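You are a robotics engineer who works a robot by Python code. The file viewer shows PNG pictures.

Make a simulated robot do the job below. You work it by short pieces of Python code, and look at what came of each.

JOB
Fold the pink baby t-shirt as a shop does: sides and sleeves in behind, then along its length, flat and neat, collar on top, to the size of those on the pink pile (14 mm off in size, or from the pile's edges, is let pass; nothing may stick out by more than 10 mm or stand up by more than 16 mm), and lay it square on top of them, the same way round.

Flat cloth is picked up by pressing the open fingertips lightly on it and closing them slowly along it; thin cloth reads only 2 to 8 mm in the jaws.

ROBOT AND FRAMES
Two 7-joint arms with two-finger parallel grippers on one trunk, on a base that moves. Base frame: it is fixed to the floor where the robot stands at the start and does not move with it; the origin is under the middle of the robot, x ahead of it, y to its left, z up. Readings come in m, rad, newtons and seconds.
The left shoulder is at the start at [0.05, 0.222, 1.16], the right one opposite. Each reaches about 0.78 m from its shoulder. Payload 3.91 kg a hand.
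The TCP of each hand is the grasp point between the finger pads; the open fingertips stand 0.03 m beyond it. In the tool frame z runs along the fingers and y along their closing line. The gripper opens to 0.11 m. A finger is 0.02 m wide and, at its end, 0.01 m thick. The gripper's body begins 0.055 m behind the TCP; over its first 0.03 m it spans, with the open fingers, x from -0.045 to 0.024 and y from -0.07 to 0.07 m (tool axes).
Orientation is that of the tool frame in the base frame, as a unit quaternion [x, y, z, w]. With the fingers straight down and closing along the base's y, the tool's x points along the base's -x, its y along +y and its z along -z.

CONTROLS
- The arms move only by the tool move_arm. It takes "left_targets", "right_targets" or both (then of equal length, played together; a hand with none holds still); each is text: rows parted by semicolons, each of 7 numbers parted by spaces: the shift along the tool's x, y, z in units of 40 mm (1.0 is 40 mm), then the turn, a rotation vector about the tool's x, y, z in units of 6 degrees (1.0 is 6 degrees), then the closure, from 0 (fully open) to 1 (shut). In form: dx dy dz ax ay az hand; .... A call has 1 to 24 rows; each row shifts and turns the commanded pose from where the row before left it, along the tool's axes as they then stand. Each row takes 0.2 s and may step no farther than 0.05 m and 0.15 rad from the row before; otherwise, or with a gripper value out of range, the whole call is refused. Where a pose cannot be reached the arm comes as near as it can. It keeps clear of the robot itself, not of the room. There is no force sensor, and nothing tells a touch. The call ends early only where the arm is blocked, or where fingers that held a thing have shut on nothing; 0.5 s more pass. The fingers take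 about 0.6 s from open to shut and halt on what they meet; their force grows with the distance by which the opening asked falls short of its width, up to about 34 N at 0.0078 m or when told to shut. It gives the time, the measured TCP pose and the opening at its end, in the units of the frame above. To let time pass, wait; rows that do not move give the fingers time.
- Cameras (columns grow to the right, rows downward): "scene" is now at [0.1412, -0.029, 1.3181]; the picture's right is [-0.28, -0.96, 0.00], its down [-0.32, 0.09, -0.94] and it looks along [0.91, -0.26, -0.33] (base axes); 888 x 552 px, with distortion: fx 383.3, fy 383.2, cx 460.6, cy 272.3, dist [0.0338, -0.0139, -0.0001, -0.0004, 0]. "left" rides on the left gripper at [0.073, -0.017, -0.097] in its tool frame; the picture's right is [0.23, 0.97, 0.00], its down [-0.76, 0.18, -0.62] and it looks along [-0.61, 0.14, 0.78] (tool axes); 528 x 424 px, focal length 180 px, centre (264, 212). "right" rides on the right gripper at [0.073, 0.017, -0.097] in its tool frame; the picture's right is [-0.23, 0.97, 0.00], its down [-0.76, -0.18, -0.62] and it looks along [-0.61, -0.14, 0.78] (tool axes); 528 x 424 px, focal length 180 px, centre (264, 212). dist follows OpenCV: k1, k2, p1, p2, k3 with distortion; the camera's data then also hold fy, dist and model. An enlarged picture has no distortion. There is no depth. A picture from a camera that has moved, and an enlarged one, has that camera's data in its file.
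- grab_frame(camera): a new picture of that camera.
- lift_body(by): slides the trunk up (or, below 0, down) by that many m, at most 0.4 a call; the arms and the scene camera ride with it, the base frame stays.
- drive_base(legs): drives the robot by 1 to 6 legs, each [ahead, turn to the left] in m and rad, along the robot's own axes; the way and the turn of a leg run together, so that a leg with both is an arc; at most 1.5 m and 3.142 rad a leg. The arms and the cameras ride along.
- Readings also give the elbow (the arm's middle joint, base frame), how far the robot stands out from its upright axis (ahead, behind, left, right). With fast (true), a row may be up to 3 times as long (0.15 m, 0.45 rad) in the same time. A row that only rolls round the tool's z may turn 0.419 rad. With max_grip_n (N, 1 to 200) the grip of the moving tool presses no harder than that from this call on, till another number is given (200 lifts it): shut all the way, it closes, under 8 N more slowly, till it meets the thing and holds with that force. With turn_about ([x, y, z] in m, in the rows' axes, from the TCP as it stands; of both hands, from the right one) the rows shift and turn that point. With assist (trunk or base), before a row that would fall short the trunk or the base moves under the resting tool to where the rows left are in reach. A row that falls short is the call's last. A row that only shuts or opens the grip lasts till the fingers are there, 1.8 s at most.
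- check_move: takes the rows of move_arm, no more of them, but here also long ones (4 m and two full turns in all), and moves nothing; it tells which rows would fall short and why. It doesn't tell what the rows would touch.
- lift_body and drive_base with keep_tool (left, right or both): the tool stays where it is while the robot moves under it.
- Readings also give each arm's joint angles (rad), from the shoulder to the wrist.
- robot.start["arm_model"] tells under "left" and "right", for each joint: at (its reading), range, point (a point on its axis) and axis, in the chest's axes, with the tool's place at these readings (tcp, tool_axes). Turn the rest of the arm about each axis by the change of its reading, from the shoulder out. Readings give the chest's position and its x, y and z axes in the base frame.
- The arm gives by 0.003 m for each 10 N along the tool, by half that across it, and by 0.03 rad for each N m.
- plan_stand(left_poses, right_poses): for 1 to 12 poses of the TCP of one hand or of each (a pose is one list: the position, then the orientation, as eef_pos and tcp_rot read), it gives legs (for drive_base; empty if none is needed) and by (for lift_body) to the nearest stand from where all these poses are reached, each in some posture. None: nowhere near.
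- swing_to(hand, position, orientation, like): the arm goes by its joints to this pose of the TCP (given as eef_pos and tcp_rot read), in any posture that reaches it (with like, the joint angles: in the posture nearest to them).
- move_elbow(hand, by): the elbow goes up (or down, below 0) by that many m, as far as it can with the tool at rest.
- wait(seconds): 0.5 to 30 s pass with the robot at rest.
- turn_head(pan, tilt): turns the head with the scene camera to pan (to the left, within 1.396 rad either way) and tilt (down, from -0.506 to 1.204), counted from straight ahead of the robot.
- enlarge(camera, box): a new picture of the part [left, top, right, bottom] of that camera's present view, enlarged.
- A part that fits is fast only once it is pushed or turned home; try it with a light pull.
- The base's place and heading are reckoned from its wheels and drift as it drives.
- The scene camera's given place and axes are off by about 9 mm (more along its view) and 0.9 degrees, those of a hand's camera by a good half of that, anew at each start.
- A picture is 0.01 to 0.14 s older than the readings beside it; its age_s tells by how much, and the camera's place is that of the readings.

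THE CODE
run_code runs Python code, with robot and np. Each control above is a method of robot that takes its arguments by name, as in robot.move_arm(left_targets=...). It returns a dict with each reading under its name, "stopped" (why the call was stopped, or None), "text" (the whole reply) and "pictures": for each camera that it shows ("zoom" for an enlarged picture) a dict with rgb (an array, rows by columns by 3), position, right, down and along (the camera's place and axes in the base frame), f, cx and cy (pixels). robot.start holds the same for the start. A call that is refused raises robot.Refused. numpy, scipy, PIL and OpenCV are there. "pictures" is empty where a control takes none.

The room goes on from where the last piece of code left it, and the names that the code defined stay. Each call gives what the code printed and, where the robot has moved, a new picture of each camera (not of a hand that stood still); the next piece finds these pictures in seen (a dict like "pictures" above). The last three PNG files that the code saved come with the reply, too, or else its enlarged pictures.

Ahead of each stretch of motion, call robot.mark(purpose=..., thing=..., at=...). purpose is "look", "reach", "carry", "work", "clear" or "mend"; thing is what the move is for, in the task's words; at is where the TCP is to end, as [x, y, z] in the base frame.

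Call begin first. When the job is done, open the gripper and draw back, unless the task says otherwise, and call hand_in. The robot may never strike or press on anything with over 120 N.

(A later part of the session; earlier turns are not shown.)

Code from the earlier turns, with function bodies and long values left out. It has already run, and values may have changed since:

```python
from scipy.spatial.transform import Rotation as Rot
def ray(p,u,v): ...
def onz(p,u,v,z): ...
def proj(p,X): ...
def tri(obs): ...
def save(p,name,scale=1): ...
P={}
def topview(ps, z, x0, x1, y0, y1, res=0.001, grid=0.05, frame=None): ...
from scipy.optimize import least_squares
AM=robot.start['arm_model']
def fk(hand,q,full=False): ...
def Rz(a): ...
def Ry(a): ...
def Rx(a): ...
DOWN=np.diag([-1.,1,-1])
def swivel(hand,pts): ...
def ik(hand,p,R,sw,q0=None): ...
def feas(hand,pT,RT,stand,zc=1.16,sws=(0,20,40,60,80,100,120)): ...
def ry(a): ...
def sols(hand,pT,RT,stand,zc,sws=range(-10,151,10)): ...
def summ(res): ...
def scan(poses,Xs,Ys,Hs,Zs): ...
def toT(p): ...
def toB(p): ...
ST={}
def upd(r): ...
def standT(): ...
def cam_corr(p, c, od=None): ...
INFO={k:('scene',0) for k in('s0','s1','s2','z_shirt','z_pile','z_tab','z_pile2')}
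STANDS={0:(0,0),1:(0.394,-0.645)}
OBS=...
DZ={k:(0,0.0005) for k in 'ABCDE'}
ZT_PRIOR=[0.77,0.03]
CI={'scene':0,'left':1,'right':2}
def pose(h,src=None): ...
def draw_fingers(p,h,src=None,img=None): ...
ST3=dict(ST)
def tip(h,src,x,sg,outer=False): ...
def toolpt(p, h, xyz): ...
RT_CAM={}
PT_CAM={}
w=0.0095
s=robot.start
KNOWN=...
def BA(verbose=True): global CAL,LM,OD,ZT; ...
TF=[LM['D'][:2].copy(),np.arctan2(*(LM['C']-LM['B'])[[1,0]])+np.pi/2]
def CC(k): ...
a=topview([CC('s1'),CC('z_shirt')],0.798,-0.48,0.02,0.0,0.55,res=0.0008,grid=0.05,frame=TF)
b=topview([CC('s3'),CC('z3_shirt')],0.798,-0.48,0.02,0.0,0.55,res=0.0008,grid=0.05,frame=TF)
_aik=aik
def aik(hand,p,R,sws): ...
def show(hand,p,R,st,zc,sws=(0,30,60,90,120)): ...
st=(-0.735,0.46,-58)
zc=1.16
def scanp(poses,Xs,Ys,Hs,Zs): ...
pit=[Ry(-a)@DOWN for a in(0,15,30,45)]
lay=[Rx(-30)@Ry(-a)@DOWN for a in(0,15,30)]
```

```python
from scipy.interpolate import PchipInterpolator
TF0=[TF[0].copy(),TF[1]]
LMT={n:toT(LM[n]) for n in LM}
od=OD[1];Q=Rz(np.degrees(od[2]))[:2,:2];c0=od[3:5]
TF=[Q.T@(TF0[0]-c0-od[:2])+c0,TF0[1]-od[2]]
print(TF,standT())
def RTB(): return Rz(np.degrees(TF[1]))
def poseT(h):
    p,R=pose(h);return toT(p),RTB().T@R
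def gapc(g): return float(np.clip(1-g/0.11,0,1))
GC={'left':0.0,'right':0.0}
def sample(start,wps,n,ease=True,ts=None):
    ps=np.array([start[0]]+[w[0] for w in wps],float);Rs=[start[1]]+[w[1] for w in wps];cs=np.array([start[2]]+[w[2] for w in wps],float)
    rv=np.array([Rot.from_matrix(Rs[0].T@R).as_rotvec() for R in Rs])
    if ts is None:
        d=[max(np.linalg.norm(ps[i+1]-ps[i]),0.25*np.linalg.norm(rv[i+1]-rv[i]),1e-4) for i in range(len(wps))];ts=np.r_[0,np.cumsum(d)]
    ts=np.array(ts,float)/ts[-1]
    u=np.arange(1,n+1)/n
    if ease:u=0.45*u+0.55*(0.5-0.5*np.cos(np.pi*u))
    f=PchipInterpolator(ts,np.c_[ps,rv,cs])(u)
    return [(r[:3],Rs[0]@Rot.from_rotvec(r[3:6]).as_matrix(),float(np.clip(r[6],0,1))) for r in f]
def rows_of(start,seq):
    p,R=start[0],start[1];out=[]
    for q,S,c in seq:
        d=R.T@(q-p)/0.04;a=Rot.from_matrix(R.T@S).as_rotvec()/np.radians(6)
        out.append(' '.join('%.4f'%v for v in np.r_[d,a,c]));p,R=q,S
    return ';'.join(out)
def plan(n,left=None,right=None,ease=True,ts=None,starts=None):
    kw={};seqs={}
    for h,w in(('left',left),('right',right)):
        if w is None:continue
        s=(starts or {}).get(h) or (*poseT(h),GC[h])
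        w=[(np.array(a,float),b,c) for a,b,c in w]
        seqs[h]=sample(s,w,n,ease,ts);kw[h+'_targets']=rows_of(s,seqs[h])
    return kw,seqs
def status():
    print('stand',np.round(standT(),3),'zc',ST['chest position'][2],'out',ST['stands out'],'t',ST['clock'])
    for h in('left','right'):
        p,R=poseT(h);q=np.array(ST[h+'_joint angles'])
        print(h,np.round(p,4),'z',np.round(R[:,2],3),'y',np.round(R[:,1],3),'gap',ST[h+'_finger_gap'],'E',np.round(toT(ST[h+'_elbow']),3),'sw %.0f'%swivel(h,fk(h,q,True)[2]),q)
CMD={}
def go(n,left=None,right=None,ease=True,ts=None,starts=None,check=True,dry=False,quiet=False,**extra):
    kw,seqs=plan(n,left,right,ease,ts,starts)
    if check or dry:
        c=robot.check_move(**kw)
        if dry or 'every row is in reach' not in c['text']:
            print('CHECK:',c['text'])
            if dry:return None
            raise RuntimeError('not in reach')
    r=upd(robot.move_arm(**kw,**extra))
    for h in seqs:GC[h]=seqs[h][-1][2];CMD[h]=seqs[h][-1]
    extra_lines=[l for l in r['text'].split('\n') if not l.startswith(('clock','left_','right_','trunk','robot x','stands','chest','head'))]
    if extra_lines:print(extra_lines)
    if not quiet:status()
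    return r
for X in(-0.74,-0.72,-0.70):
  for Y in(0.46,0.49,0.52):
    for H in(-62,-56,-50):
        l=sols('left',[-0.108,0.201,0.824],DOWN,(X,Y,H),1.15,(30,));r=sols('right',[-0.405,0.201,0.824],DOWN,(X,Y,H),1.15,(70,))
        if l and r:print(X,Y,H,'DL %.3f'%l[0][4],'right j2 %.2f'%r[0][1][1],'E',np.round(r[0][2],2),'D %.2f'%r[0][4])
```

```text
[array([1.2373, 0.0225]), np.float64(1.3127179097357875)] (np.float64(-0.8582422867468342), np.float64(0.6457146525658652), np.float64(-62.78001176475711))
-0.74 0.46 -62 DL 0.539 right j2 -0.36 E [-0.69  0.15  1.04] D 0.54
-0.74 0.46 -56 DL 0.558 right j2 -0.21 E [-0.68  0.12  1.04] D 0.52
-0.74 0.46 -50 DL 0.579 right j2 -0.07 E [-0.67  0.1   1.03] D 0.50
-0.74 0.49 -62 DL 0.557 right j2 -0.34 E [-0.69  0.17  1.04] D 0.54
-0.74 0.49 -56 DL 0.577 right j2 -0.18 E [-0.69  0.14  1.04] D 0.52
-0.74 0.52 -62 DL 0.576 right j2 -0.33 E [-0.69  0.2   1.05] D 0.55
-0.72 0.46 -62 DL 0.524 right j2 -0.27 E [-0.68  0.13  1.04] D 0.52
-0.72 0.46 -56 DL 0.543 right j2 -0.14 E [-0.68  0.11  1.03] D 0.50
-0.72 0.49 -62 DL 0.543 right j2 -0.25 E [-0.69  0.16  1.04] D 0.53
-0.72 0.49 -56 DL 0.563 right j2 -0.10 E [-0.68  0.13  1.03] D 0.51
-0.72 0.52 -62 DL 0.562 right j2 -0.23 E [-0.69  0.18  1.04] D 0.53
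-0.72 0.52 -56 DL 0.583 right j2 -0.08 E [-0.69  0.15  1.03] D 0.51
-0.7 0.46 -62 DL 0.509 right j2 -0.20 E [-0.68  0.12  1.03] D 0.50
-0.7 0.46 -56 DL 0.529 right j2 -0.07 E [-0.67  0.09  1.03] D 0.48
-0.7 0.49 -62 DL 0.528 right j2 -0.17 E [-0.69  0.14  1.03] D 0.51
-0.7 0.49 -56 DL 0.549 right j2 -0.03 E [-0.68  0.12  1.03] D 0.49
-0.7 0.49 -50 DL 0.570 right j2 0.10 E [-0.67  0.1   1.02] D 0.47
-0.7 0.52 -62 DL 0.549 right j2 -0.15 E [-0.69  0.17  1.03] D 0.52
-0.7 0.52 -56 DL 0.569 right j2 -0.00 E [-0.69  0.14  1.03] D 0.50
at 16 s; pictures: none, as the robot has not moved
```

```python
G=(-0.735,0.475,-60.0)
def rel(pT,RT,frm,to,dz=0):
    # pose that, riding along from stand `to`(now) to stand `frm`, ends at pT,RT
    Ra,Rb=Rz(frm[2]),Rz(to[2]);p=Ra.T@(np.array(pT)-[frm[0],frm[1],0])
    return Rb@p+[to[0],to[1],dz],Rb@Ra.T@RT
now=standT()
pl,Rl=rel([-0.115,0.21,0.90],DOWN,G,now,0.07);pr,Rr=rel([-0.405,0.205,0.90],DOWN,G,now,0.07)
print(pl,pr)
p0,R0=poseT('left')
robot.mark(purpose="reach", thing="pink baby t-shirt", at=list(toB(pl)))
go(14,left=[(p0*0.75+pl*0.25+[0,0,0.03],Rz(15)@R0,0.1),(pl,Rl,gapc(0.05))])
rs=sols('right',pr,Rr,now,1.23,(70,));qr=[r[1] for r in rs if r[1][5]<0][0];print(qr)
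q0=np.array(ST['right_joint angles'])
for u in np.linspace(0,1,9):
    t,R,pts,_=fk('right',q0*(1-u)+qr*u,True);Rb=Rz(now[2]);o=np.array([now[0],now[1],1.23])
    print('%.2f'%u,'tcp',Rb@t+o,'wrist',Rb@pts[5]+o,'E',Rb@pts[3]+o)
```

```text
[-0.2518  0.351   0.97  ] [-0.5417  0.36    0.97  ]
["left joints allow a turn about the tool's z of: [4.189, -2.618]"]
stand [ -0.858   0.646 -62.78 ] zc 1.2303 out [0.6, 0.29, 0.48, 0.52] t 19.1
left [-0.2517  0.3503  0.97  ] z [ 0.003 -0.003 -1.   ] y [ 0.048  0.999 -0.002] gap 0.0499 E [-0.384  0.603  1.113] sw 50 [ 0.981  0.698 -0.593  1.04   0.888 -1.775  1.093]
right [-0.9364  0.1853  1.1876] z [ 0.001  0.003 -1.   ] y [0.89  0.455 0.002] gap 0.1101 E [-1.194  0.314  1.402] sw 117 [-0.41   2.244  0.625  1.955 -0.962  1.445 -2.45 ]
[ 1.2613 -0.2602 -1.425   1.1335  1.2036 -1.6418  0.3113]
0.00 tcp [-0.9336  0.1859  1.1875] wrist [-0.9338  0.1857  1.3775] E [-1.1911  0.3142  1.4021]
0.12 tcp [-0.9258  0.1334  1.214 ] wrist [-1.0527  0.1372  1.3554] E [-1.2598  0.3373  1.3357]
0.25 tcp [-0.9517  0.0505  1.2404] wrist [-1.1286  0.1079  1.2793] E [-1.2882  0.3461  1.2464]
0.38 tcp [-0.9834 -0.0348  1.2014] wrist [-1.128   0.0861  1.1781] E [-1.2708  0.3359  1.1551]
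0.50 tcp [-0.9408 -0.0844  1.0955] wrist [-1.0464  0.0736  1.0936] E [-1.211   0.3105  1.0833]
0.62 tcp [-0.8006 -0.0575  0.9916] wrist [-0.9082  0.085   1.0566] E [-1.1199  0.2809  1.0466]
0.75 tcp [-0.6367  0.0596  0.9441] wrist [-0.7547  0.1365  1.0715] E [-1.0138  0.262   1.0506]
0.88 tcp [-0.5426  0.2233  0.9459] wrist [-0.625   0.2327  1.1168] E [-0.9102  0.2671  1.089 ]
1.00 tcp [-0.5416  0.3601  0.9701] wrist [-0.5416  0.3601  1.1601] E [-0.8243  0.3034  1.1467]
at 19 s; pictures: scene, left
```

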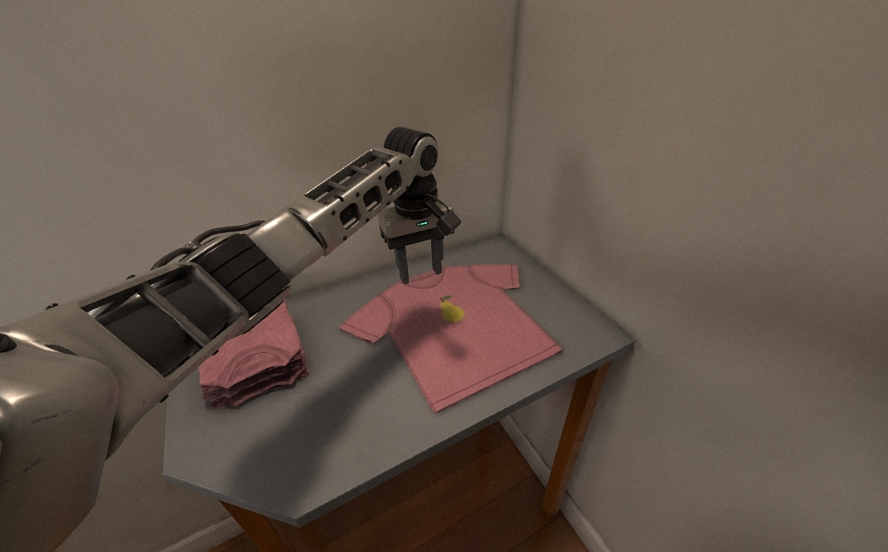

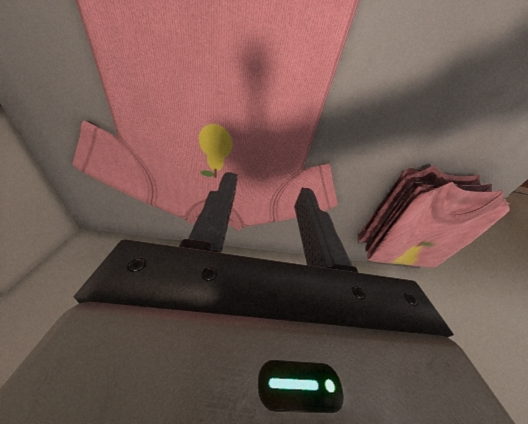

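```python
P['s4']=seen['scene'];P['l4']=seen['left'];ST4=dict(ST)
P['z4_lh']=robot.enlarge(camera='scene',box=[350,215,500,308])['pictures']['zoom']
def swingpath(hand,qa,qb,st,zc,n=15):
    Rb=Rz(st[2]);o=np.array([st[0],st[1],zc]);out=[]
    for u in np.linspace(0,1,n):
        t,R,pts,_=fk(hand,qa*(1-u)+qb*u,True)
        body=[t+R@np.array(v) for v in([0,0.06,0.03],[0,-0.06,0.03],[0,0.07,-0.07],[0,-0.07,-0.07],[0.1,0,-0.1],[0,0,-0.19])]
        out.append((Rb@t+o,np.array(body)@Rb.T+o,Rb@pts[3]+o))
    return out
pL,RL=poseT('left');Lpts=np.array([pL+RL@np.array(v) for v in([0,0,0],[0,0,-0.1],[0,0,-0.2],[0.08,0,-0.1])]+[(toT(ST['left_elbow'])+pL+[0,0,0.19])/2])
pR0,RR0=poseT('right');res=[]
for f in(0.3,0.45,0.6,0.75):
  for dy in(0,0.05,0.1):
   for pitch in(0,30,60):
    for yaw in(20,40):
     for sw in(90,110):
      pm=pR0*(1-f)+pr*f+[0,dy,0];Rm=Rz(now[2]+yaw)@Ry(-pitch)@DOWN
      rs=[r for r in sols('right',pm,Rm,now,1.23,(sw,)) if r[1][5]>0]
      if not rs:continue
      sp=swingpath('right',rs[0][1],qr,now,1.23)
      wall=min(b[:,1].min() for _,b,_ in sp);dl=min(np.linalg.norm(b[:,None]-Lpts[None],axis=2).min() for _,b,_ in sp);zmin=min(b[:,2].min() for _,b,_ in sp)
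      a,b=sp[0][0],sp[-1][0];dev=max(np.linalg.norm(np.cross(t-a,(b-a)/np.linalg.norm(b-a))) for t,_,_ in sp)
      res.append((min(wall,dl),f,dy,pitch,yaw,sw,round(wall,3),round(dl,3),round(zmin,3),round(dev,3),np.round(rs[0][1],2)))
for r in sorted(res,key=lambda r:-r[0])[:25]:print(r[1:])
```

```text
(0.45, 0, 30, 40, 110, np.float64(0.186), np.float64(0.186), np.float64(0.94), np.float64(0.252), array([ 2.08,  0.78, -2.02,  2.31, -1.78,  0.92, -2.22]))
(0.3, 0, 0, 40, 110, np.float64(0.172), np.float64(0.172), np.float64(0.94), np.float64(0.268), array([ 2.15,  0.72, -1.97,  2.01, -1.18,  1.41, -2.68]))
(0.45, 0, 30, 40, 90, np.float64(0.181), np.float64(0.168), np.float64(0.94), np.float64(0.258), array([ 1.63,  0.84, -1.53,  2.31, -1.87,  1.23, -2.31]))
(0.3, 0, 0, 20, 110, np.float64(0.169), np.float64(0.168), np.float64(0.94), np.float64(0.268), array([ 2.15,  0.72, -1.97,  2.01, -1.18,  1.41, -2.33]))
(0.3, 0, 30, 20, 90, np.float64(0.166), np.float64(0.168), np.float64(0.94), np.float64(0.272), array([ 1.74,  1.  , -1.5 ,  2.39, -1.81,  1.39, -2.07]))
(0.45, 0.05, 30, 40, 110, np.float64(0.207), np.float64(0.153), np.float64(0.94), np.float64(0.257), array([ 2.05,  0.71, -1.94,  2.44, -1.85,  1.  , -2.  ]))
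(0.3, 0.05, 0, 40, 110, np.float64(0.188), np.float64(0.153), np.float64(0.94), np.float64(0.27), array([ 2.15,  0.71, -1.9 ,  2.15, -1.17,  1.39, -2.5 ]))
(0.3, 0, 0, 40, 90, np.float64(0.166), np.float64(0.151), np.float64(0.94), np.float64(0.283), array([ 1.76,  0.77, -1.5 ,  2.01, -1.37,  1.69, -2.59]))
(0.3, 0.05, 0, 20, 110, np.float64(0.189), np.float64(0.147), np.float64(0.94), np.float64(0.27), array([ 2.15,  0.71, -1.9 ,  2.15, -1.17,  1.39, -2.15]))
(0.3, 0, 0, 20, 90, np.float64(0.163), np.float64(0.147), np.float64(0.94), np.float64(0.283), array([ 1.76,  0.77, -1.5 ,  2.01, -1.37,  1.69, -2.24]))
(0.45, 0, 30, 20, 110, np.float64(0.203), np.float64(0.147), np.float64(0.94), np.float64(0.255), array([ 2.03,  0.68, -1.94,  2.33, -1.89,  1.14, -1.75]))
(0.3, 0, 30, 40, 90, np.float64(0.146), np.float64(0.198), np.float64(0.94), np.float64(0.269), array([ 1.77,  1.1 , -1.55,  2.34, -1.65,  1.21, -2.54]))
(0.45, 0, 0, 40, 110, np.float64(0.193), np.float64(0.143), np.float64(0.94), np.float64(0.26), array([ 1.99,  0.53, -1.89,  1.94, -1.26,  1.36, -2.52]))
(0.6, 0, 30, 40, 110, np.float64(0.211), np.float64(0.143), np.float64(0.94), np.float64(0.247), array([ 1.91,  0.53, -1.94,  2.2 , -1.94,  0.96, -2.01]))
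(0.45, 0, 0, 20, 110, np.float64(0.193), np.float64(0.138), np.float64(0.94), np.float64(0.26), array([ 1.99,  0.53, -1.89,  1.94, -1.26,  1.36, -2.17]))
(0.45, 0.05, 30, 40, 90, np.float64(0.204), np.float64(0.133), np.float64(0.94), np.float64(0.263), array([ 1.62,  0.76, -1.51,  2.44, -1.92,  1.32, -2.11]))
(0.6, 0, 30, 40, 90, np.float64(0.207), np.float64(0.131), np.float64(0.94), np.float64(0.251), array([ 1.55,  0.59, -1.59,  2.2 , -2.03,  1.25, -2.15]))
(0.3, 0.05, 0, 40, 90, np.float64(0.187), np.float64(0.129), np.float64(0.94), np.float64(0.288), array([ 1.75,  0.74, -1.46,  2.15, -1.33,  1.69, -2.4 ]))
(0.45, 0, 30, 20, 90, np.float64(0.2), np.float64(0.129), np.float64(0.94), np.float64(0.263), array([ 1.62,  0.73, -1.52,  2.33, -1.99,  1.44, -1.87]))
(0.3, 0.1, 0, 40, 110, np.float64(0.207), np.float64(0.128), np.float64(0.94), np.float64(0.279), array([ 2.13,  0.66, -1.81,  2.28, -1.15,  1.38, -2.31]))
(0.3, 0.05, 0, 20, 90, np.float64(0.185), np.float64(0.124), np.float64(0.94), np.float64(0.288), array([ 1.75,  0.74, -1.46,  2.15, -1.33,  1.69, -2.05]))
(0.3, 0.1, 0, 20, 110, np.float64(0.209), np.float64(0.123), np.float64(0.94), np.float64(0.279), array([ 2.13,  0.66, -1.81,  2.28, -1.15,  1.38, -1.96]))
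(0.45, 0, 0, 40, 90, np.float64(0.191), np.float64(0.123), np.float64(0.94), np.float64(0.275), array([ 1.67,  0.56, -1.51,  1.94, -1.46,  1.65, -2.46]))
(0.45, 0.05, 0, 40, 110, np.float64(0.211), np.float64(0.119), np.float64(0.94), np.float64(0.266), array([ 2.  ,  0.48, -1.84,  2.06, -1.26,  1.35, -2.34]))
(0.45, 0, 0, 20, 90, np.float64(0.189), np.float64(0.118), np.float64(0.94), np.float64(0.275), array([ 1.67,  0.56, -1.51,  1.94, -1.46,  1.65, -2.11]))
at 19 s; pictures: 029_zoom.png
```

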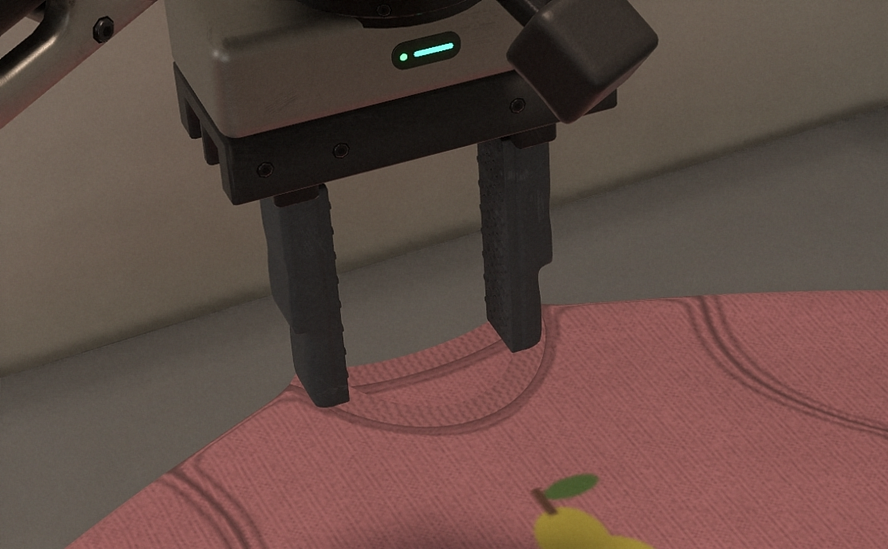

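```python
def showb(hand,p,R,st,zc,sws,br):
    rs=[r for r in sols(hand,p,R,st,zc,sws) if r[1][5]*br>0];print(' ',hand,np.round(p,3),'D%.3f'%rs[0][4] if rs else '--')
    for sw,q,E,mg,D in rs:print('     ',sw,np.round(q,2),'E',np.round(E,2))
showb('right',[-0.405,0.201,0.824],DOWN,G,1.16,range(30,140,20),1)
showb('right',[-0.45,0.19,1.114],DOWN,G,1.22,range(30,150,20),1)
showb('right',[-0.45,0.19,1.114],Ry(-20)@DOWN,G,1.22,range(30,150,20),1)
showb('right',[-0.405,0.201,0.824],Rz(180)@DOWN,G,1.16,range(30,140,20),1)
P['zl4']=robot.enlarge(camera='left',box=[60,60,350,293])['pictures']['zoom']
P['zl4p']=robot.enlarge(camera='left',box=[340,130,528,281])['pictures']['zoom']
P['z4_shirt']=robot.enlarge(camera='scene',box=[400,300,650,455])['pictures']['zoom']
```

```text
right [-0.405  0.201  0.824] D0.532
      70 [ 1.14 -0.28 -1.52  1.01 -2.01  1.49 -2.9 ] E [-0.69  0.15  1.04]
      90 [ 1.32 -0.29 -1.78  1.01 -1.71  1.33 -2.85] E [-0.68  0.14  1.09]
      110 [ 1.48 -0.35 -2.04  1.01 -1.4   1.16 -2.85] E [-0.66  0.14  1.13]
  right [-0.45   0.19   1.114] D0.478
      70 [ 1.5  -0.14 -1.2   1.37 -1.73  1.93 -2.72] E [-0.71  0.1   1.21]
      90 [ 1.71 -0.08 -1.45  1.37 -1.46  1.71 -2.72] E [-0.72  0.09  1.26]
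      110 [ 1.93 -0.09 -1.7   1.37 -1.19  1.49 -2.77] E [-0.72  0.1   1.32]
      130 [ 2.14 -0.14 -1.95  1.37 -0.9   1.29 -2.88] E [-0.73  0.13  1.37]
  right [-0.45   0.19   1.114] D0.415
      50 [ 1.21 -0.07 -0.96  1.71 -2.09  1.9  -2.73] E [-0.73  0.1   1.13]
      130 [ 2.2   0.04 -1.98  1.71 -1.11  0.87 -2.7 ] E [-0.78  0.11  1.39]
  right [-0.405  0.201  0.824] D0.532
      50 [ 0.97 -0.31 -1.26  1.01 -2.31  1.63  0.15] E [-0.69  0.17  1.01]
      70 [ 1.14 -0.28 -1.52  1.01 -2.01  1.49  0.24] E [-0.69  0.15  1.04]
      90 [ 1.32 -0.29 -1.78  1.01 -1.71  1.33  0.29] E [-0.68  0.14  1.09]
      110 [ 1.48 -0.35 -2.04  1.01 -1.4   1.16  0.29] E [-0.66  0.14  1.13]
at 19 s; pictures: 030_zoom.png, 031_zoom.png, 032_zoom.png
```

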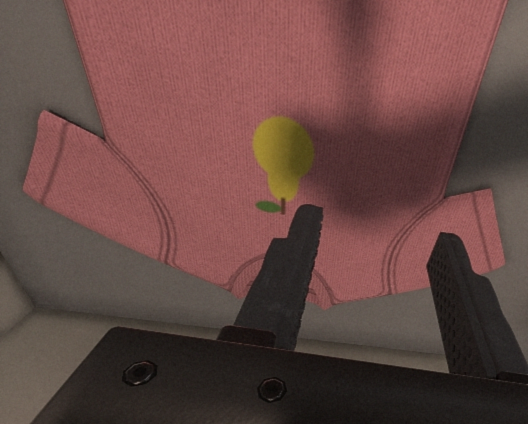

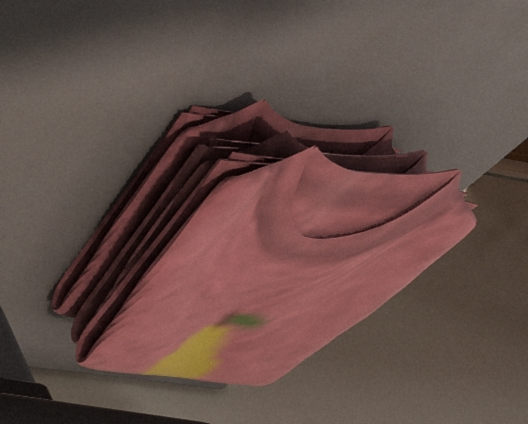

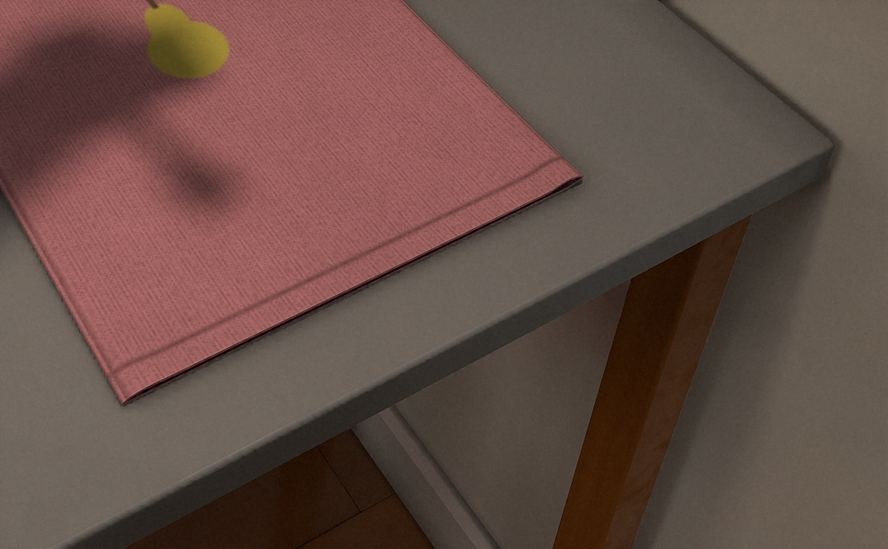

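```python
INFO.update({'zl4':('left',1),'zl4p':('left',1),'z4_lh':('scene',1),'z4_shirt':('scene',1)})
for n,o in dict(stem=('zl4',283,214),leaf=('zl4',266,206),pitF=('zl4',105,141),pitN=('zl4',444,198),slF1=('zl4',24,191),slN1=('zl4',506,265),colN=('zl4',329,308),
   pcR=('zl4p',316,147),pcL=('zl4p',459,171),pleaf=('zl4p',245,321),pbR=('zl4p',264,100),pbL=('zl4p',391,127),hemF=('z4_shirt',581,178),hemN=('z4_shirt',123,404),C=('z4_shirt',833,145)).items():OBS[n].append(o)
KNOWN+=[('z4_lh',348,401,tip('left',ST4,w,1),2.5),('z4_lh',318,406,tip('left',ST4,w,1,True),2.5),('z4_lh',487,318,tip('left',ST4,-w,-1),2.5),('z4_lh',512,352,tip('left',ST4,w,-1),2.5),('z4_lh',540,346,tip('left',ST4,w,-1,True),2.5)]
BA()
def setT(s):
    global TF,TF0,LMT
    TF=[LM['D'][:2].copy(),np.arctan2(*(LM['C']-LM['B'])[[1,0]])+np.pi/2];TF0=[TF[0].copy(),TF[1]]
    LMT={n:toT(LM[n]) for n in LM}
    od=OD[s];Q=Rz(np.degrees(od[2]))[:2,:2];c0=od[3:5]
    TF=[Q.T@(TF0[0]-c0-od[:2])+c0,TF0[1]-od[2]]
setT(1)
for n in LMT:print(n,LMT[n])
now=standT();print(now)
REV=Rz(180)@DOWN
pr,Rr=rel([-0.405,0.21,0.90],REV,G,now,0.07);p0,R0=poseT('right')
wps=[((p0+pr)/2+[0,0.0,0.0],Rz(-60)@R0,0.25),(pr,Rr,gapc(0.05))]
go(20,right=wps,dry=True)
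```

```text
resid A z_tab [0.1018 4.9229]
  resid A s2 [-0.1832 -1.8883]
  resid B z_r [-1.1581  3.3221]
  resid B s2 [ 0.6848 -1.6061]
  resid D z3_shirt [-1.9485 -3.4267]
  resid hemF zr3 [-3.0461 -0.6567]
  resid psL z3_pile [-0.1299  4.6859]
  known z4_lh [ 5.3273 -1.2103]
  known z4_lh [6.0258 2.5924]
cost 40.24035092621606 zt 0.7953428707523655 +- 0.0011392573958678102
{'scene': array([ 0.0104, -0.0039,  0.0118, -0.0007,  0.0087,  0.0117]), 'left': array([-0.0019, -0.0034,  0.0014, -0.0007, -0.0079,  0.0017]), 'right': array([ 0.0002, -0.0035,  0.0111, -0.0013,  0.0047,  0.0011])}
{0: None, 1: array([ 0.0066, -0.0003, -0.0078,  0.394 , -0.645 ])}
A [-0.3127  0.7826  0.7955]
B [-0.4624  0.6329  0.7948]
C [-0.4624  0.0042  0.7954]
D [0.     0.     0.7951]
E [-0.0025  0.7829  0.7954]
hemF [-0.4171  0.1446  0.8016]
hemN [-0.4172  0.4115  0.7985]
colN [-0.0611  0.3263  0.8008]
colF [-0.0583  0.2268  0.7965]
stem [-0.172   0.277   0.8003]
leaf [-0.1768  0.2632  0.8001]
pitF [-0.2118  0.1402  0.799 ]
pitN [-0.2123  0.4131  0.7998]
slN1 [-0.1557  0.4946  0.8012]
slF1 [-0.1582  0.0614  0.802 ]
pcL [-0.2488  0.6824  0.8473]
pcR [-0.2493  0.5977  0.8511]
psL [-0.2243  0.718   0.8525]
pleaf [-0.1376  0.6502  0.8545]
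pbL [-0.252   0.6849  0.8063]
pbR [-0.2549  0.5993  0.8099]
(np.float64(-0.8546501057625495), np.float64(0.6431110450465494), np.float64(-62.763304667660094))
CHECK: right hand would fall short: row 9, 10, 11, 12, 13, 14, 15, 16, 17, 18, 19, 20 (row 9: joint 1, 2 at its end (1 is at the shoulder); short by 0.01 m and 0.035 rad; another posture of the arm reaches the last pose; with assist the robot looks for a place from which the rows are in reach)
at 19 s; pictures: scene
```

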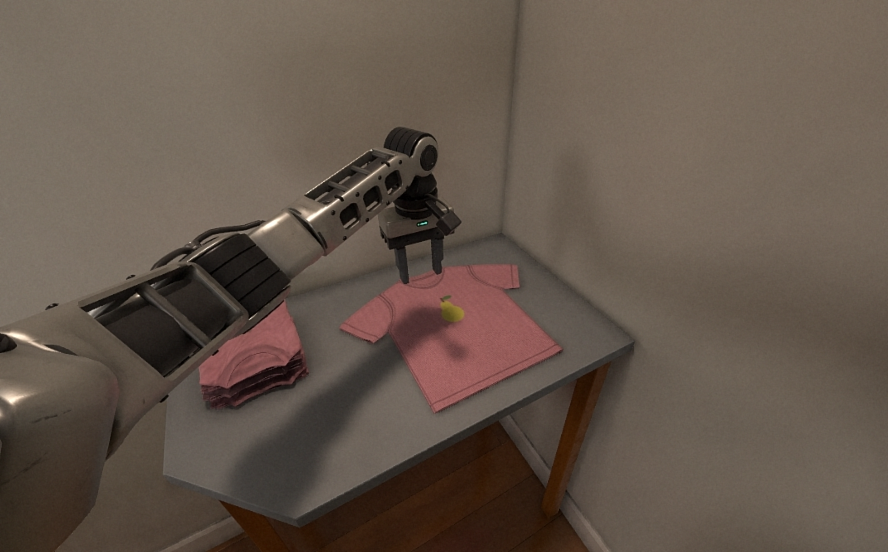

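```python
q0=np.array(ST['right_joint angles']);res=[]
Rb=Rz(now[2]);o=np.array([now[0],now[1],0])
for x in(0.26,0.30,0.34):
 for y in(-0.2,-0.1,0.0,0.08):
  for z in(0.95,1.02,1.1):
   for yaw in(-120,-60,0,60):
    for sw in(60,80,100):
      pm=Rb@np.array([x,y,z])+o;Rm=Rz(now[2]+yaw)@DOWN
      for r in sols('right',pm,Rm,now,1.23,(sw,)):
        if r[1][1]>1.4 or r[3]<0.1:continue
        sp=swingpath('right',q0,r[1],now,1.23,9)
        wall=min(b[:,1].min() for _,b,_ in sp);dl=min(np.linalg.norm(b[:,None]-Lpts[None],axis=2).min() for _,b,_ in sp)
        a,b=sp[0][0],sp[-1][0]
        dev=max(np.linalg.norm(t-(a+(b-a)*np.clip((t-a)@(b-a)/((b-a)@(b-a)),0,1))) for t,_,_ in sp)
        res.append((wall,x,y,z,yaw,sw,round(dl,2),round(dev,3),np.round(r[1],2)))
for br in(1,-1):
    print(br)
    for r in sorted([r for r in res if r[-1][5]*br>0 and r[7]<(0.2 if br>0 else 0.3)],key=lambda r:-r[0])[:14]:print('%.3f'%r[0],*r[1:])
```

```text
1
0.151 0.26 -0.1 0.95 -60 60 0.44 0.172 [ 0.81  0.6  -1.22  2.36 -2.11  1.9  -0.54]
0.151 0.26 -0.1 0.95 -60 80 0.44 0.155 [ 1.19  0.66 -1.6   2.36 -1.96  1.6  -0.39]
0.151 0.26 -0.1 0.95 0 60 0.44 0.172 [ 0.81  0.6  -1.22  2.36 -2.11  1.9  -1.58]
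0.151 0.26 -0.1 0.95 0 80 0.44 0.155 [ 1.19  0.66 -1.6   2.36 -1.96  1.6  -1.44]
0.151 0.26 -0.1 0.95 0 100 0.43 0.134 [ 1.58  0.59 -1.97  2.36 -1.85  1.29 -1.33]
0.151 0.26 -0.1 1.1 -120 80 0.41 0.102 [ 1.5   0.6  -1.24  2.4  -1.39  1.81  0.76]
0.151 0.26 -0.1 1.1 -60 80 0.44 0.102 [ 1.5   0.6  -1.24  2.4  -1.39  1.81 -0.29]
0.151 0.26 -0.1 1.1 -60 100 0.43 0.083 [ 1.89  0.65 -1.61  2.4  -1.28  1.49 -0.37]
0.151 0.26 -0.1 1.1 0 80 0.44 0.102 [ 1.5   0.6  -1.24  2.4  -1.39  1.81 -1.34]
0.151 0.26 -0.1 1.1 0 100 0.43 0.083 [ 1.89  0.65 -1.61  2.4  -1.28  1.49 -1.41]
0.151 0.26 -0.1 1.1 60 80 0.49 0.102 [ 1.5   0.6  -1.24  2.4  -1.39  1.81 -2.38]
0.151 0.26 -0.1 1.1 60 100 0.47 0.083 [ 1.89  0.65 -1.61  2.4  -1.28  1.49 -2.46]
0.151 0.26 0.0 0.95 0 60 0.36 0.189 [ 0.96  0.25 -1.4   2.13 -2.09  1.87 -1.39]
0.151 0.26 0.0 0.95 0 80 0.36 0.164 [ 1.27  0.26 -1.66  2.13 -1.9   1.59 -1.26]
-1
0.077 0.26 -0.1 0.95 60 100 0.38 0.164 [ 1.58  0.59 -1.97  2.36  1.29 -1.29  0.77]
0.076 0.26 -0.1 0.95 -60 100 0.34 0.164 [ 1.58  0.59 -1.97  2.36  1.29 -1.29  2.86]
0.074 0.26 -0.1 1.1 60 100 0.39 0.177 [ 1.89  0.65 -1.61  2.4   1.86 -1.49  0.68]
0.067 0.26 -0.1 1.1 0 100 0.36 0.177 [ 1.89  0.65 -1.61  2.4   1.86 -1.49  1.73]
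0.066 0.26 -0.1 0.95 -120 100 0.35 0.164 [ 1.58  0.59 -1.97  2.36  1.29 -1.29 -2.37]
0.065 0.26 -0.1 1.1 -60 100 0.35 0.177 [ 1.89  0.65 -1.61  2.4   1.86 -1.49  2.78]
0.064 0.26 -0.1 0.95 0 100 0.35 0.164 [ 1.58  0.59 -1.97  2.36  1.29 -1.29  1.81]
0.060 0.26 -0.1 1.1 -120 100 0.38 0.177 [ 1.89  0.65 -1.61  2.4   1.86 -1.49 -2.46]
0.052 0.3 -0.1 0.95 60 100 0.4 0.158 [ 1.57  0.6  -1.93  2.24  1.35 -1.29  0.61]
0.050 0.3 -0.1 1.02 60 100 0.39 0.164 [ 1.73  0.64 -1.81  2.29  1.57 -1.38  0.59]
0.048 0.26 -0.1 0.95 0 80 0.39 0.146 [ 1.19  0.66 -1.6   2.36  1.18 -1.6   1.71]
0.048 0.3 -0.1 1.02 0 100 0.34 0.164 [ 1.73  0.64 -1.81  2.29  1.57 -1.38  1.64]
0.047 0.26 -0.1 0.95 60 80 0.44 0.147 [ 1.19  0.66 -1.6   2.36  1.18 -1.6   0.66]
0.045 0.26 0.0 1.02 60 100 0.29 0.202 [ 1.69  0.23 -1.74  2.18  1.59 -1.39  0.89]
at 19 s; pictures: none, as the robot has not moved
```

```python
pm=Rb@np.array([0.26,0.0,1.02])+o;Rm=Rz(now[2]-60)@DOWN
qm=[r[1] for r in sols('right',pm,Rm,now,1.23,(80,)) if r[1][5]>0 and r[1][1]<1.4][0]
sp=swingpath('right',q0,qm,now,1.23,15);wall=min(b[:,1].min() for _,b,_ in sp);print(qm,wall)
assert wall>0.12
robot.mark(purpose="reach", thing="pink baby t-shirt", at=list(toB(pr)))
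r=upd(robot.swing_to(hand='right',position=[float(v) for v in toB(pm)],orientation=[float(v) for v in Rot.from_matrix(RTB()@Rm).as_quat()],like=[float(v) for v in qm]))
status()
go(11,right=[(pr,Rr,gapc(0.05))])
```

```text
[ 1.3808  0.2471 -1.4959  2.1799 -1.7068  1.6984 -0.1772] 0.14254279474409604
Traceback (most recent call last):
  File "code27", line 7, in <module>
    r=upd(robot.swing_to(hand='right',position=[float(v) for v in toB(pm)],orientation=[float(v) for v in Rot.from_matrix(RTB()@Rm).as_quat()],like=[float(v) for v in qm]))
          ~~~~~~~~~~~~~~^^^^^^^^^^^^^^^^^^^^^^^^^^^^^^^^^^^^^^^^^^^^^^^^^^^^^^^^^^^^^^^^^^^^^^^^^^^^^^^^^^^^^^^^^^^^^^^^^^^^^^^^^^^^^^^^^^^^^^^^^^^^^^^^^^^^^^^^^^^^^^^^^^^
Refused: it found no way there; nothing moved
at 19 s; pictures: scene
```

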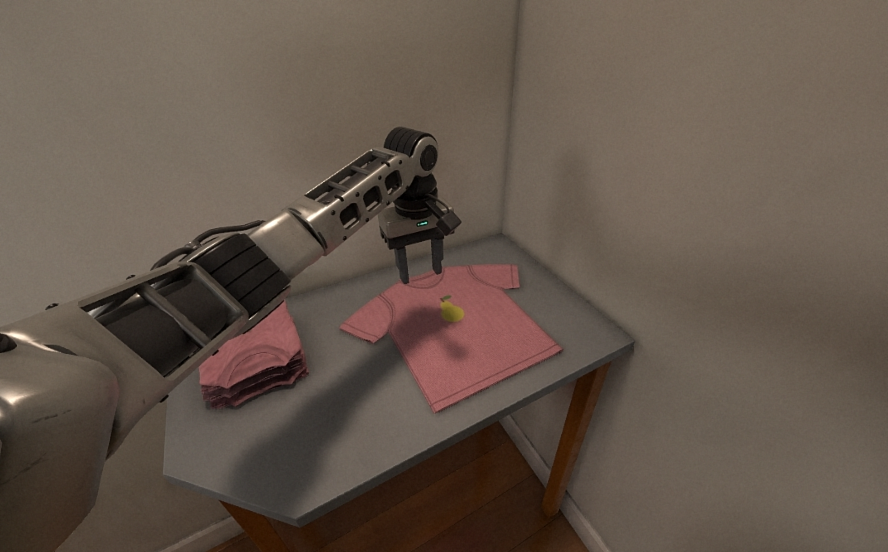

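```python
print('sink',min(sp[0][0][2],sp[-1][0][2])-min(t[2] for t,_,_ in sp))
res=[]
for x in(0.26,0.29,0.32):
 for y in(-0.15,-0.1,-0.05,0.0):
  for z in(0.90,0.95,1.0):
   for yaw in(-90,):
    for sw in(70,85,100):
      pm=Rb@np.array([x,y,z])+o;Rm=Rz(now[2]+yaw)@DOWN
      for r in sols('right',pm,Rm,now,1.23,(sw,)):
        if r[1][1]>1.4 or r[3]<0.1 or r[1][5]<0:continue
        sp=swingpath('right',q0,r[1],now,1.23,15)
        wall=min(b[:,1].min() for _,b,_ in sp);a,b=sp[0][0],sp[-1][0]
        dev=max(np.linalg.norm(t-(a+(b-a)*np.clip((t-a)@(b-a)/((b-a)@(b-a)),0,1))) for t,_,_ in sp)
        sink=min(a[2],b[2])-min(t[2] for t,_,_ in sp)
        if sink<0.04 and dev<0.18:res.append((wall,x,y,z,yaw,sw,round(sink,3),round(dev,3),np.round(r[1],2)))
for r in sorted(res,key=lambda r:-r[0])[:25]:print('%.3f'%r[0],*r[1:])
```

```text
sink 0.0
0.151 0.26 -0.1 1.0 -90 70 0.006 0.148 [ 1.09  0.62 -1.3   2.41 -1.85  1.84  0.13]
0.151 0.26 -0.1 1.0 -90 85 0.0 0.133 [ 1.39  0.65 -1.58  2.41 -1.75  1.6   0.19]
0.151 0.29 -0.15 1.0 -90 70 0.003 0.146 [ 1.    0.81 -1.15  2.38 -1.85  1.84 -0.12]
0.150 0.29 -0.15 1.0 -90 85 0.0 0.134 [ 1.35  0.87 -1.51  2.38 -1.75  1.6  -0.06]
0.150 0.26 -0.1 0.95 -90 70 0.003 0.166 [ 1.    0.64 -1.41  2.36 -2.03  1.75  0.07]
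0.147 0.29 -0.1 1.0 -90 70 0.006 0.153 [ 1.1   0.62 -1.27  2.31 -1.85  1.83  0.03]
0.147 0.29 -0.15 0.95 -90 70 0.001 0.16 [ 0.88  0.82 -1.22  2.34 -2.02  1.75 -0.18]
0.147 0.26 -0.05 1.0 -90 70 0.009 0.154 [ 1.16  0.42 -1.37  2.31 -1.85  1.83  0.24]
0.147 0.26 -0.1 1.0 -90 100 0.0 0.118 [ 1.69  0.61 -1.86  2.41 -1.67  1.35  0.22]
0.146 0.26 -0.15 0.9 -90 70 0.0 0.172 [ 0.75  0.84 -1.33  2.35 -2.22  1.65 -0.16]
0.145 0.29 -0.15 1.0 -90 100 0.0 0.124 [ 1.71  0.84 -1.89  2.38 -1.66  1.35 -0.03]
0.144 0.26 -0.1 0.95 -90 85 0.0 0.15 [ 1.29  0.65 -1.7   2.36 -1.93  1.53  0.17]
0.143 0.32 -0.15 1.0 -90 70 0.004 0.151 [ 1.03  0.79 -1.14  2.27 -1.85  1.83 -0.2 ]
0.142 0.29 -0.1 1.0 -90 85 0.0 0.136 [ 1.39  0.66 -1.56  2.31 -1.74  1.6   0.08]
0.142 0.29 -0.15 0.95 -90 85 0.0 0.15 [ 1.23  0.86 -1.59  2.34 -1.92  1.53 -0.08]
0.141 0.26 -0.05 1.0 -90 85 0.0 0.135 [ 1.41  0.44 -1.6   2.31 -1.74  1.6   0.29]
0.141 0.26 -0.05 0.95 -90 70 0.004 0.172 [ 1.07  0.45 -1.49  2.26 -2.01  1.74  0.18]
0.141 0.26 -0.15 0.9 -90 85 0.0 0.162 [ 1.11  0.86 -1.71  2.35 -2.13  1.45 -0.02]
0.140 0.29 -0.1 0.95 -90 70 0.003 0.169 [ 1.    0.64 -1.36  2.27 -2.01  1.74 -0.03]
0.139 0.26 -0.1 0.95 -90 100 0.0 0.135 [ 1.58  0.59 -1.97  2.36 -1.85  1.29  0.24]
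0.139 0.32 -0.15 1.0 -90 85 0.0 0.139 [ 1.36  0.85 -1.5   2.27 -1.74  1.59 -0.15]
0.138 0.29 -0.1 1.0 -90 100 0.0 0.122 [ 1.68  0.63 -1.85  2.31 -1.65  1.36  0.11]
0.138 0.29 -0.05 1.0 -90 70 0.01 0.158 [ 1.16  0.44 -1.34  2.21 -1.85  1.82  0.13]
0.137 0.29 -0.15 0.95 -90 100 0.0 0.139 [ 1.58  0.81 -1.96  2.34 -1.84  1.29 -0.01]
0.137 0.29 -0.15 0.9 -90 70 0.0 0.174 [ 0.78  0.82 -1.28  2.26 -2.18  1.65 -0.24]
at 19 s; pictures: none, as the robot has not moved
```

```python
done=False
for (x,y,z,sw) in((0.32,-0.15,1.0,85),(0.34,-0.2,1.0,85),(0.34,-0.12,1.0,85)):
    pm=Rb@np.array([x,y,z])+o;Rm=Rz(now[2]-60)@DOWN
    qm=[r[1] for r in sols('right',pm,Rm,now,1.23,(sw,)) if r[1][5]>0 and r[1][1]<1.5][0]
    wall=min(b[:,1].min() for _,b,_ in swingpath('right',q0,qm,now,1.23,15));print(qm,wall)
    if wall<0.115:continue
    try:
        r=upd(robot.swing_to(hand='right',position=[float(v) for v in toB(pm)],orientation=[float(v) for v in Rot.from_matrix(RTB()@Rm).as_quat()],like=[float(v) for v in qm]));done=True;print(r['text']);break
    except robot.Refused as e:print(e)
status()
if done:go(12,right=[(pr,Rr,gapc(0.05))])
```

```text
[ 1.3571  0.846  -1.4987  2.2748 -1.7357  1.5947 -0.6727] 0.1513398811199259
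clock: 23.0
left_eef_pos: [0.8337, -0.1315, 0.9701]
left_tcp_rot: [-0.59, 0.807, 0.001, 0.001]
left_finger_gap: 0.0499
left_joint angles: [0.977, 0.698, -0.595, 1.042, 0.888, -1.773, 1.093]
left_elbow: [0.556, -0.195, 1.114]
right_eef_pos: [0.7386, -0.7195, 1.0001]
right_tcp_rot: [0.404, 0.915, 0.0, 0.0]
right_finger_gap: 0.1101
right_joint angles: [1.353, 0.831, -1.499, 2.267, -1.74, 1.595, -0.665]
right_elbow: [0.74, -1.008, 1.186]
trunk travel left (down, up): [-0.472, 0.01]
robot x, y, heading: [0.3939, -0.6425, 0.217]
stands out: [0.6, 0.29, 0.48, 0.49]
chest position: [0.394, -0.6453, 1.2314]
chest axes: [[0.9767, 0.2144, 0.0001], [-0.2144, 0.9767, -0.0001], [-0.0001, 0.0, 1.0]]
head pan, tilt: [0.602, 0.649]
stand [ -0.855   0.643 -62.763] zc 1.2314 out [0.6, 0.29, 0.48, 0.49] t 23.0
left [-0.2482  0.3485  0.9701] z [ 0.003  0.    -1.   ] y [0.05  0.999 0.   ] gap 0.0499 E [-0.381  0.601  1.114] sw 50 [ 0.977  0.698 -0.595  1.042  0.888 -1.773  1.093]
right [-0.841   0.2902  1.0001] z [ 0.  0. -1.] y [ 0.84  -0.542  0.   ] gap 0.1101 E [-1.12   0.215  1.186] sw 85 [ 1.353  0.831 -1.499  2.267 -1.74   1.595 -0.665]
["right joints allow a turn about the tool's z of: [2.793, -3.316]"]
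stand [ -0.855   0.643 -62.763] zc 1.2313 out [0.6, 0.29, 0.48, 0.29] t 25.8
left [-0.2484  0.3482  0.9701] z [ 0.003  0.    -1.   ] y [0.05  0.999 0.   ] gap 0.0499 E [-0.381  0.601  1.114] sw 50 [ 0.977  0.698 -0.595  1.044  0.888 -1.773  1.093]
right [-0.5386  0.3629  0.9698] z [-0.003  0.003 -1.   ] y [-0.045 -0.999 -0.002] gap 0.0499 E [-0.819  0.3    1.16 ] sw 75 [ 1.311 -0.272 -1.497  1.122 -1.857  1.593  0.332]
at 26 s; pictures: scene, right
```

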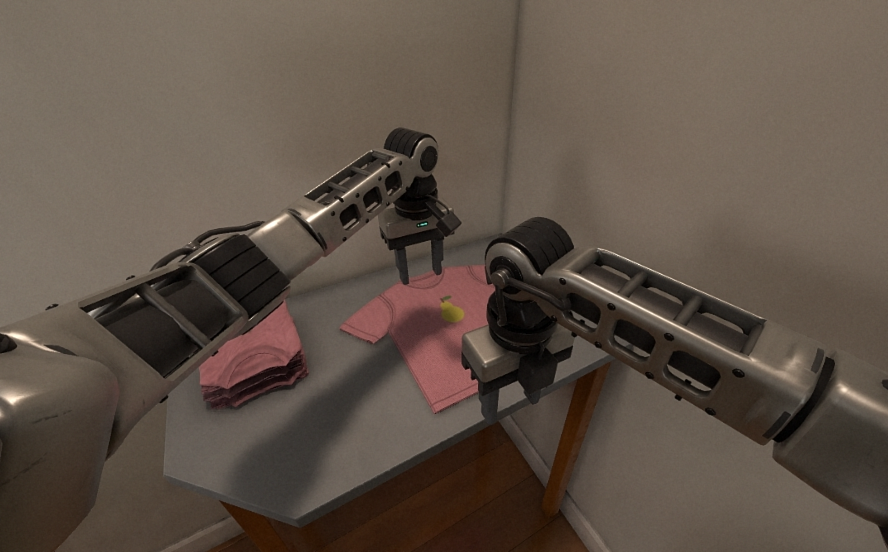

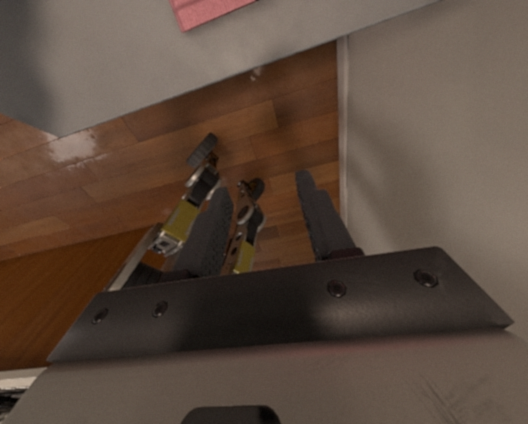

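```python
def scurve(to,back=False):
    x,y,h=standT()
    def sim(v):
        X,Y,H=x,y,np.radians(h)
        for s,t in((v[0],v[1]),(v[0],v[2])):
            c=s*np.sinc(t/2/np.pi);X+=c*np.cos(H+t/2);Y+=c*np.sin(H+t/2);H+=t
        return np.array([X-to[0],Y-to[1],(H-np.radians(to[2]))*0.3])
    d=np.hypot(to[0]-x,to[1]-y)*(-1 if back else 1)
    r=least_squares(sim,[d/2,0,0]);v=r.x
    return [[float(v[0]),float(v[1])],[float(v[0]),float(v[2])]]
legs=scurve(G);print(legs)
robot.mark(purpose="reach", thing="pink baby t-shirt", at=list(toB([-0.405,0.21,0.90])))
r=upd(robot.drive_base(legs=legs));print(r['text'].split('\n')[-1]);status()
r=upd(robot.lift_body(by=-0.07));status()
```

```text
[[0.10342574293251157, 0.26224772841851124], [0.10342574293251157, -0.21401896373211496]]
head pan, tilt: [0.602, 0.649]
stand [ -0.74    0.476 -59.956] zc 1.2313 out [0.6, 0.29, 0.48, 0.29] t 28.4
left [-0.1155  0.2138  0.9701] z [ 0.003  0.    -1.   ] y [-0.002  1.     0.   ] gap 0.0499 E [-0.262  0.459  1.113] sw 50 [ 0.976  0.698 -0.593  1.045  0.888 -1.775  1.094]
right [-0.4058  0.2129  0.9701] z [-0.003  0.002 -1.   ] y [ 0.009 -1.    -0.002] gap 0.0499 E [-0.684  0.135  1.16 ] sw 75 [ 1.311 -0.272 -1.497  1.124 -1.857  1.592  0.332]
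stand [ -0.74    0.476 -59.956] zc 1.1603 out [0.6, 0.29, 0.48, 0.29] t 29.8
left [-0.1157  0.2137  0.9014] z [ 0.003 -0.002 -1.   ] y [-0.002  1.    -0.002] gap 0.0499 E [-0.261  0.46   1.043] sw 50 [ 0.979  0.7   -0.593  1.049  0.89  -1.778  1.096]
right [-0.406   0.2131  0.9012] z [-0.003 -0.    -1.   ] y [ 0.009 -1.     0.   ] gap 0.0499 E [-0.683  0.134  1.091] sw 76 [ 1.318 -0.271 -1.501  1.127 -1.848  1.592  0.335]
at 30 s; pictures: scene, right, left
```

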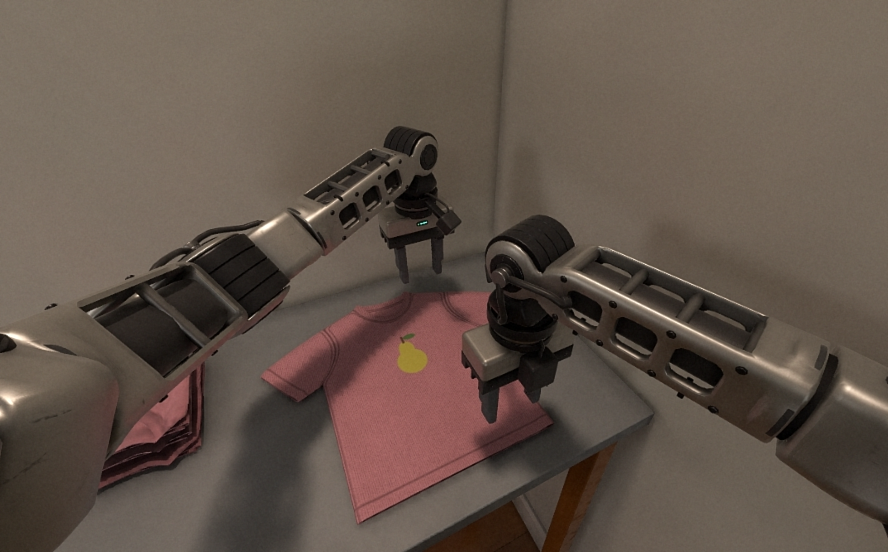

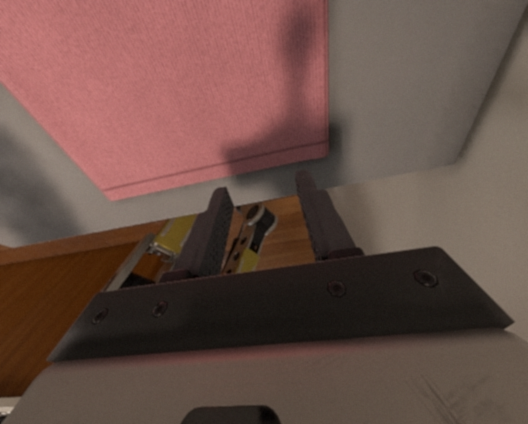

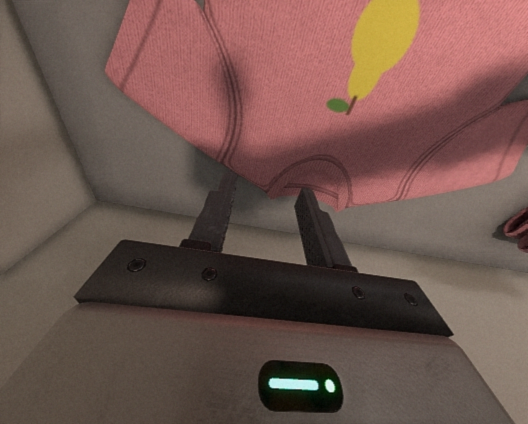

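```python
P['s5']=seen['scene'];P['l5']=seen['left'];P['r5']=seen['right'];ST5=dict(ST)
P['z5']=robot.enlarge(camera='scene',box=[250,280,670,540])['pictures']['zoom']
P['zl5']=robot.enlarge(camera='left',box=[85,10,385,251])['pictures']['zoom']
P['zr5']=robot.enlarge(camera='right',box=[85,20,385,261])['pictures']['zoom']
```

```text
at 30 s; pictures: 044_zoom.png, 045_zoom.png, 046_zoom.png
```

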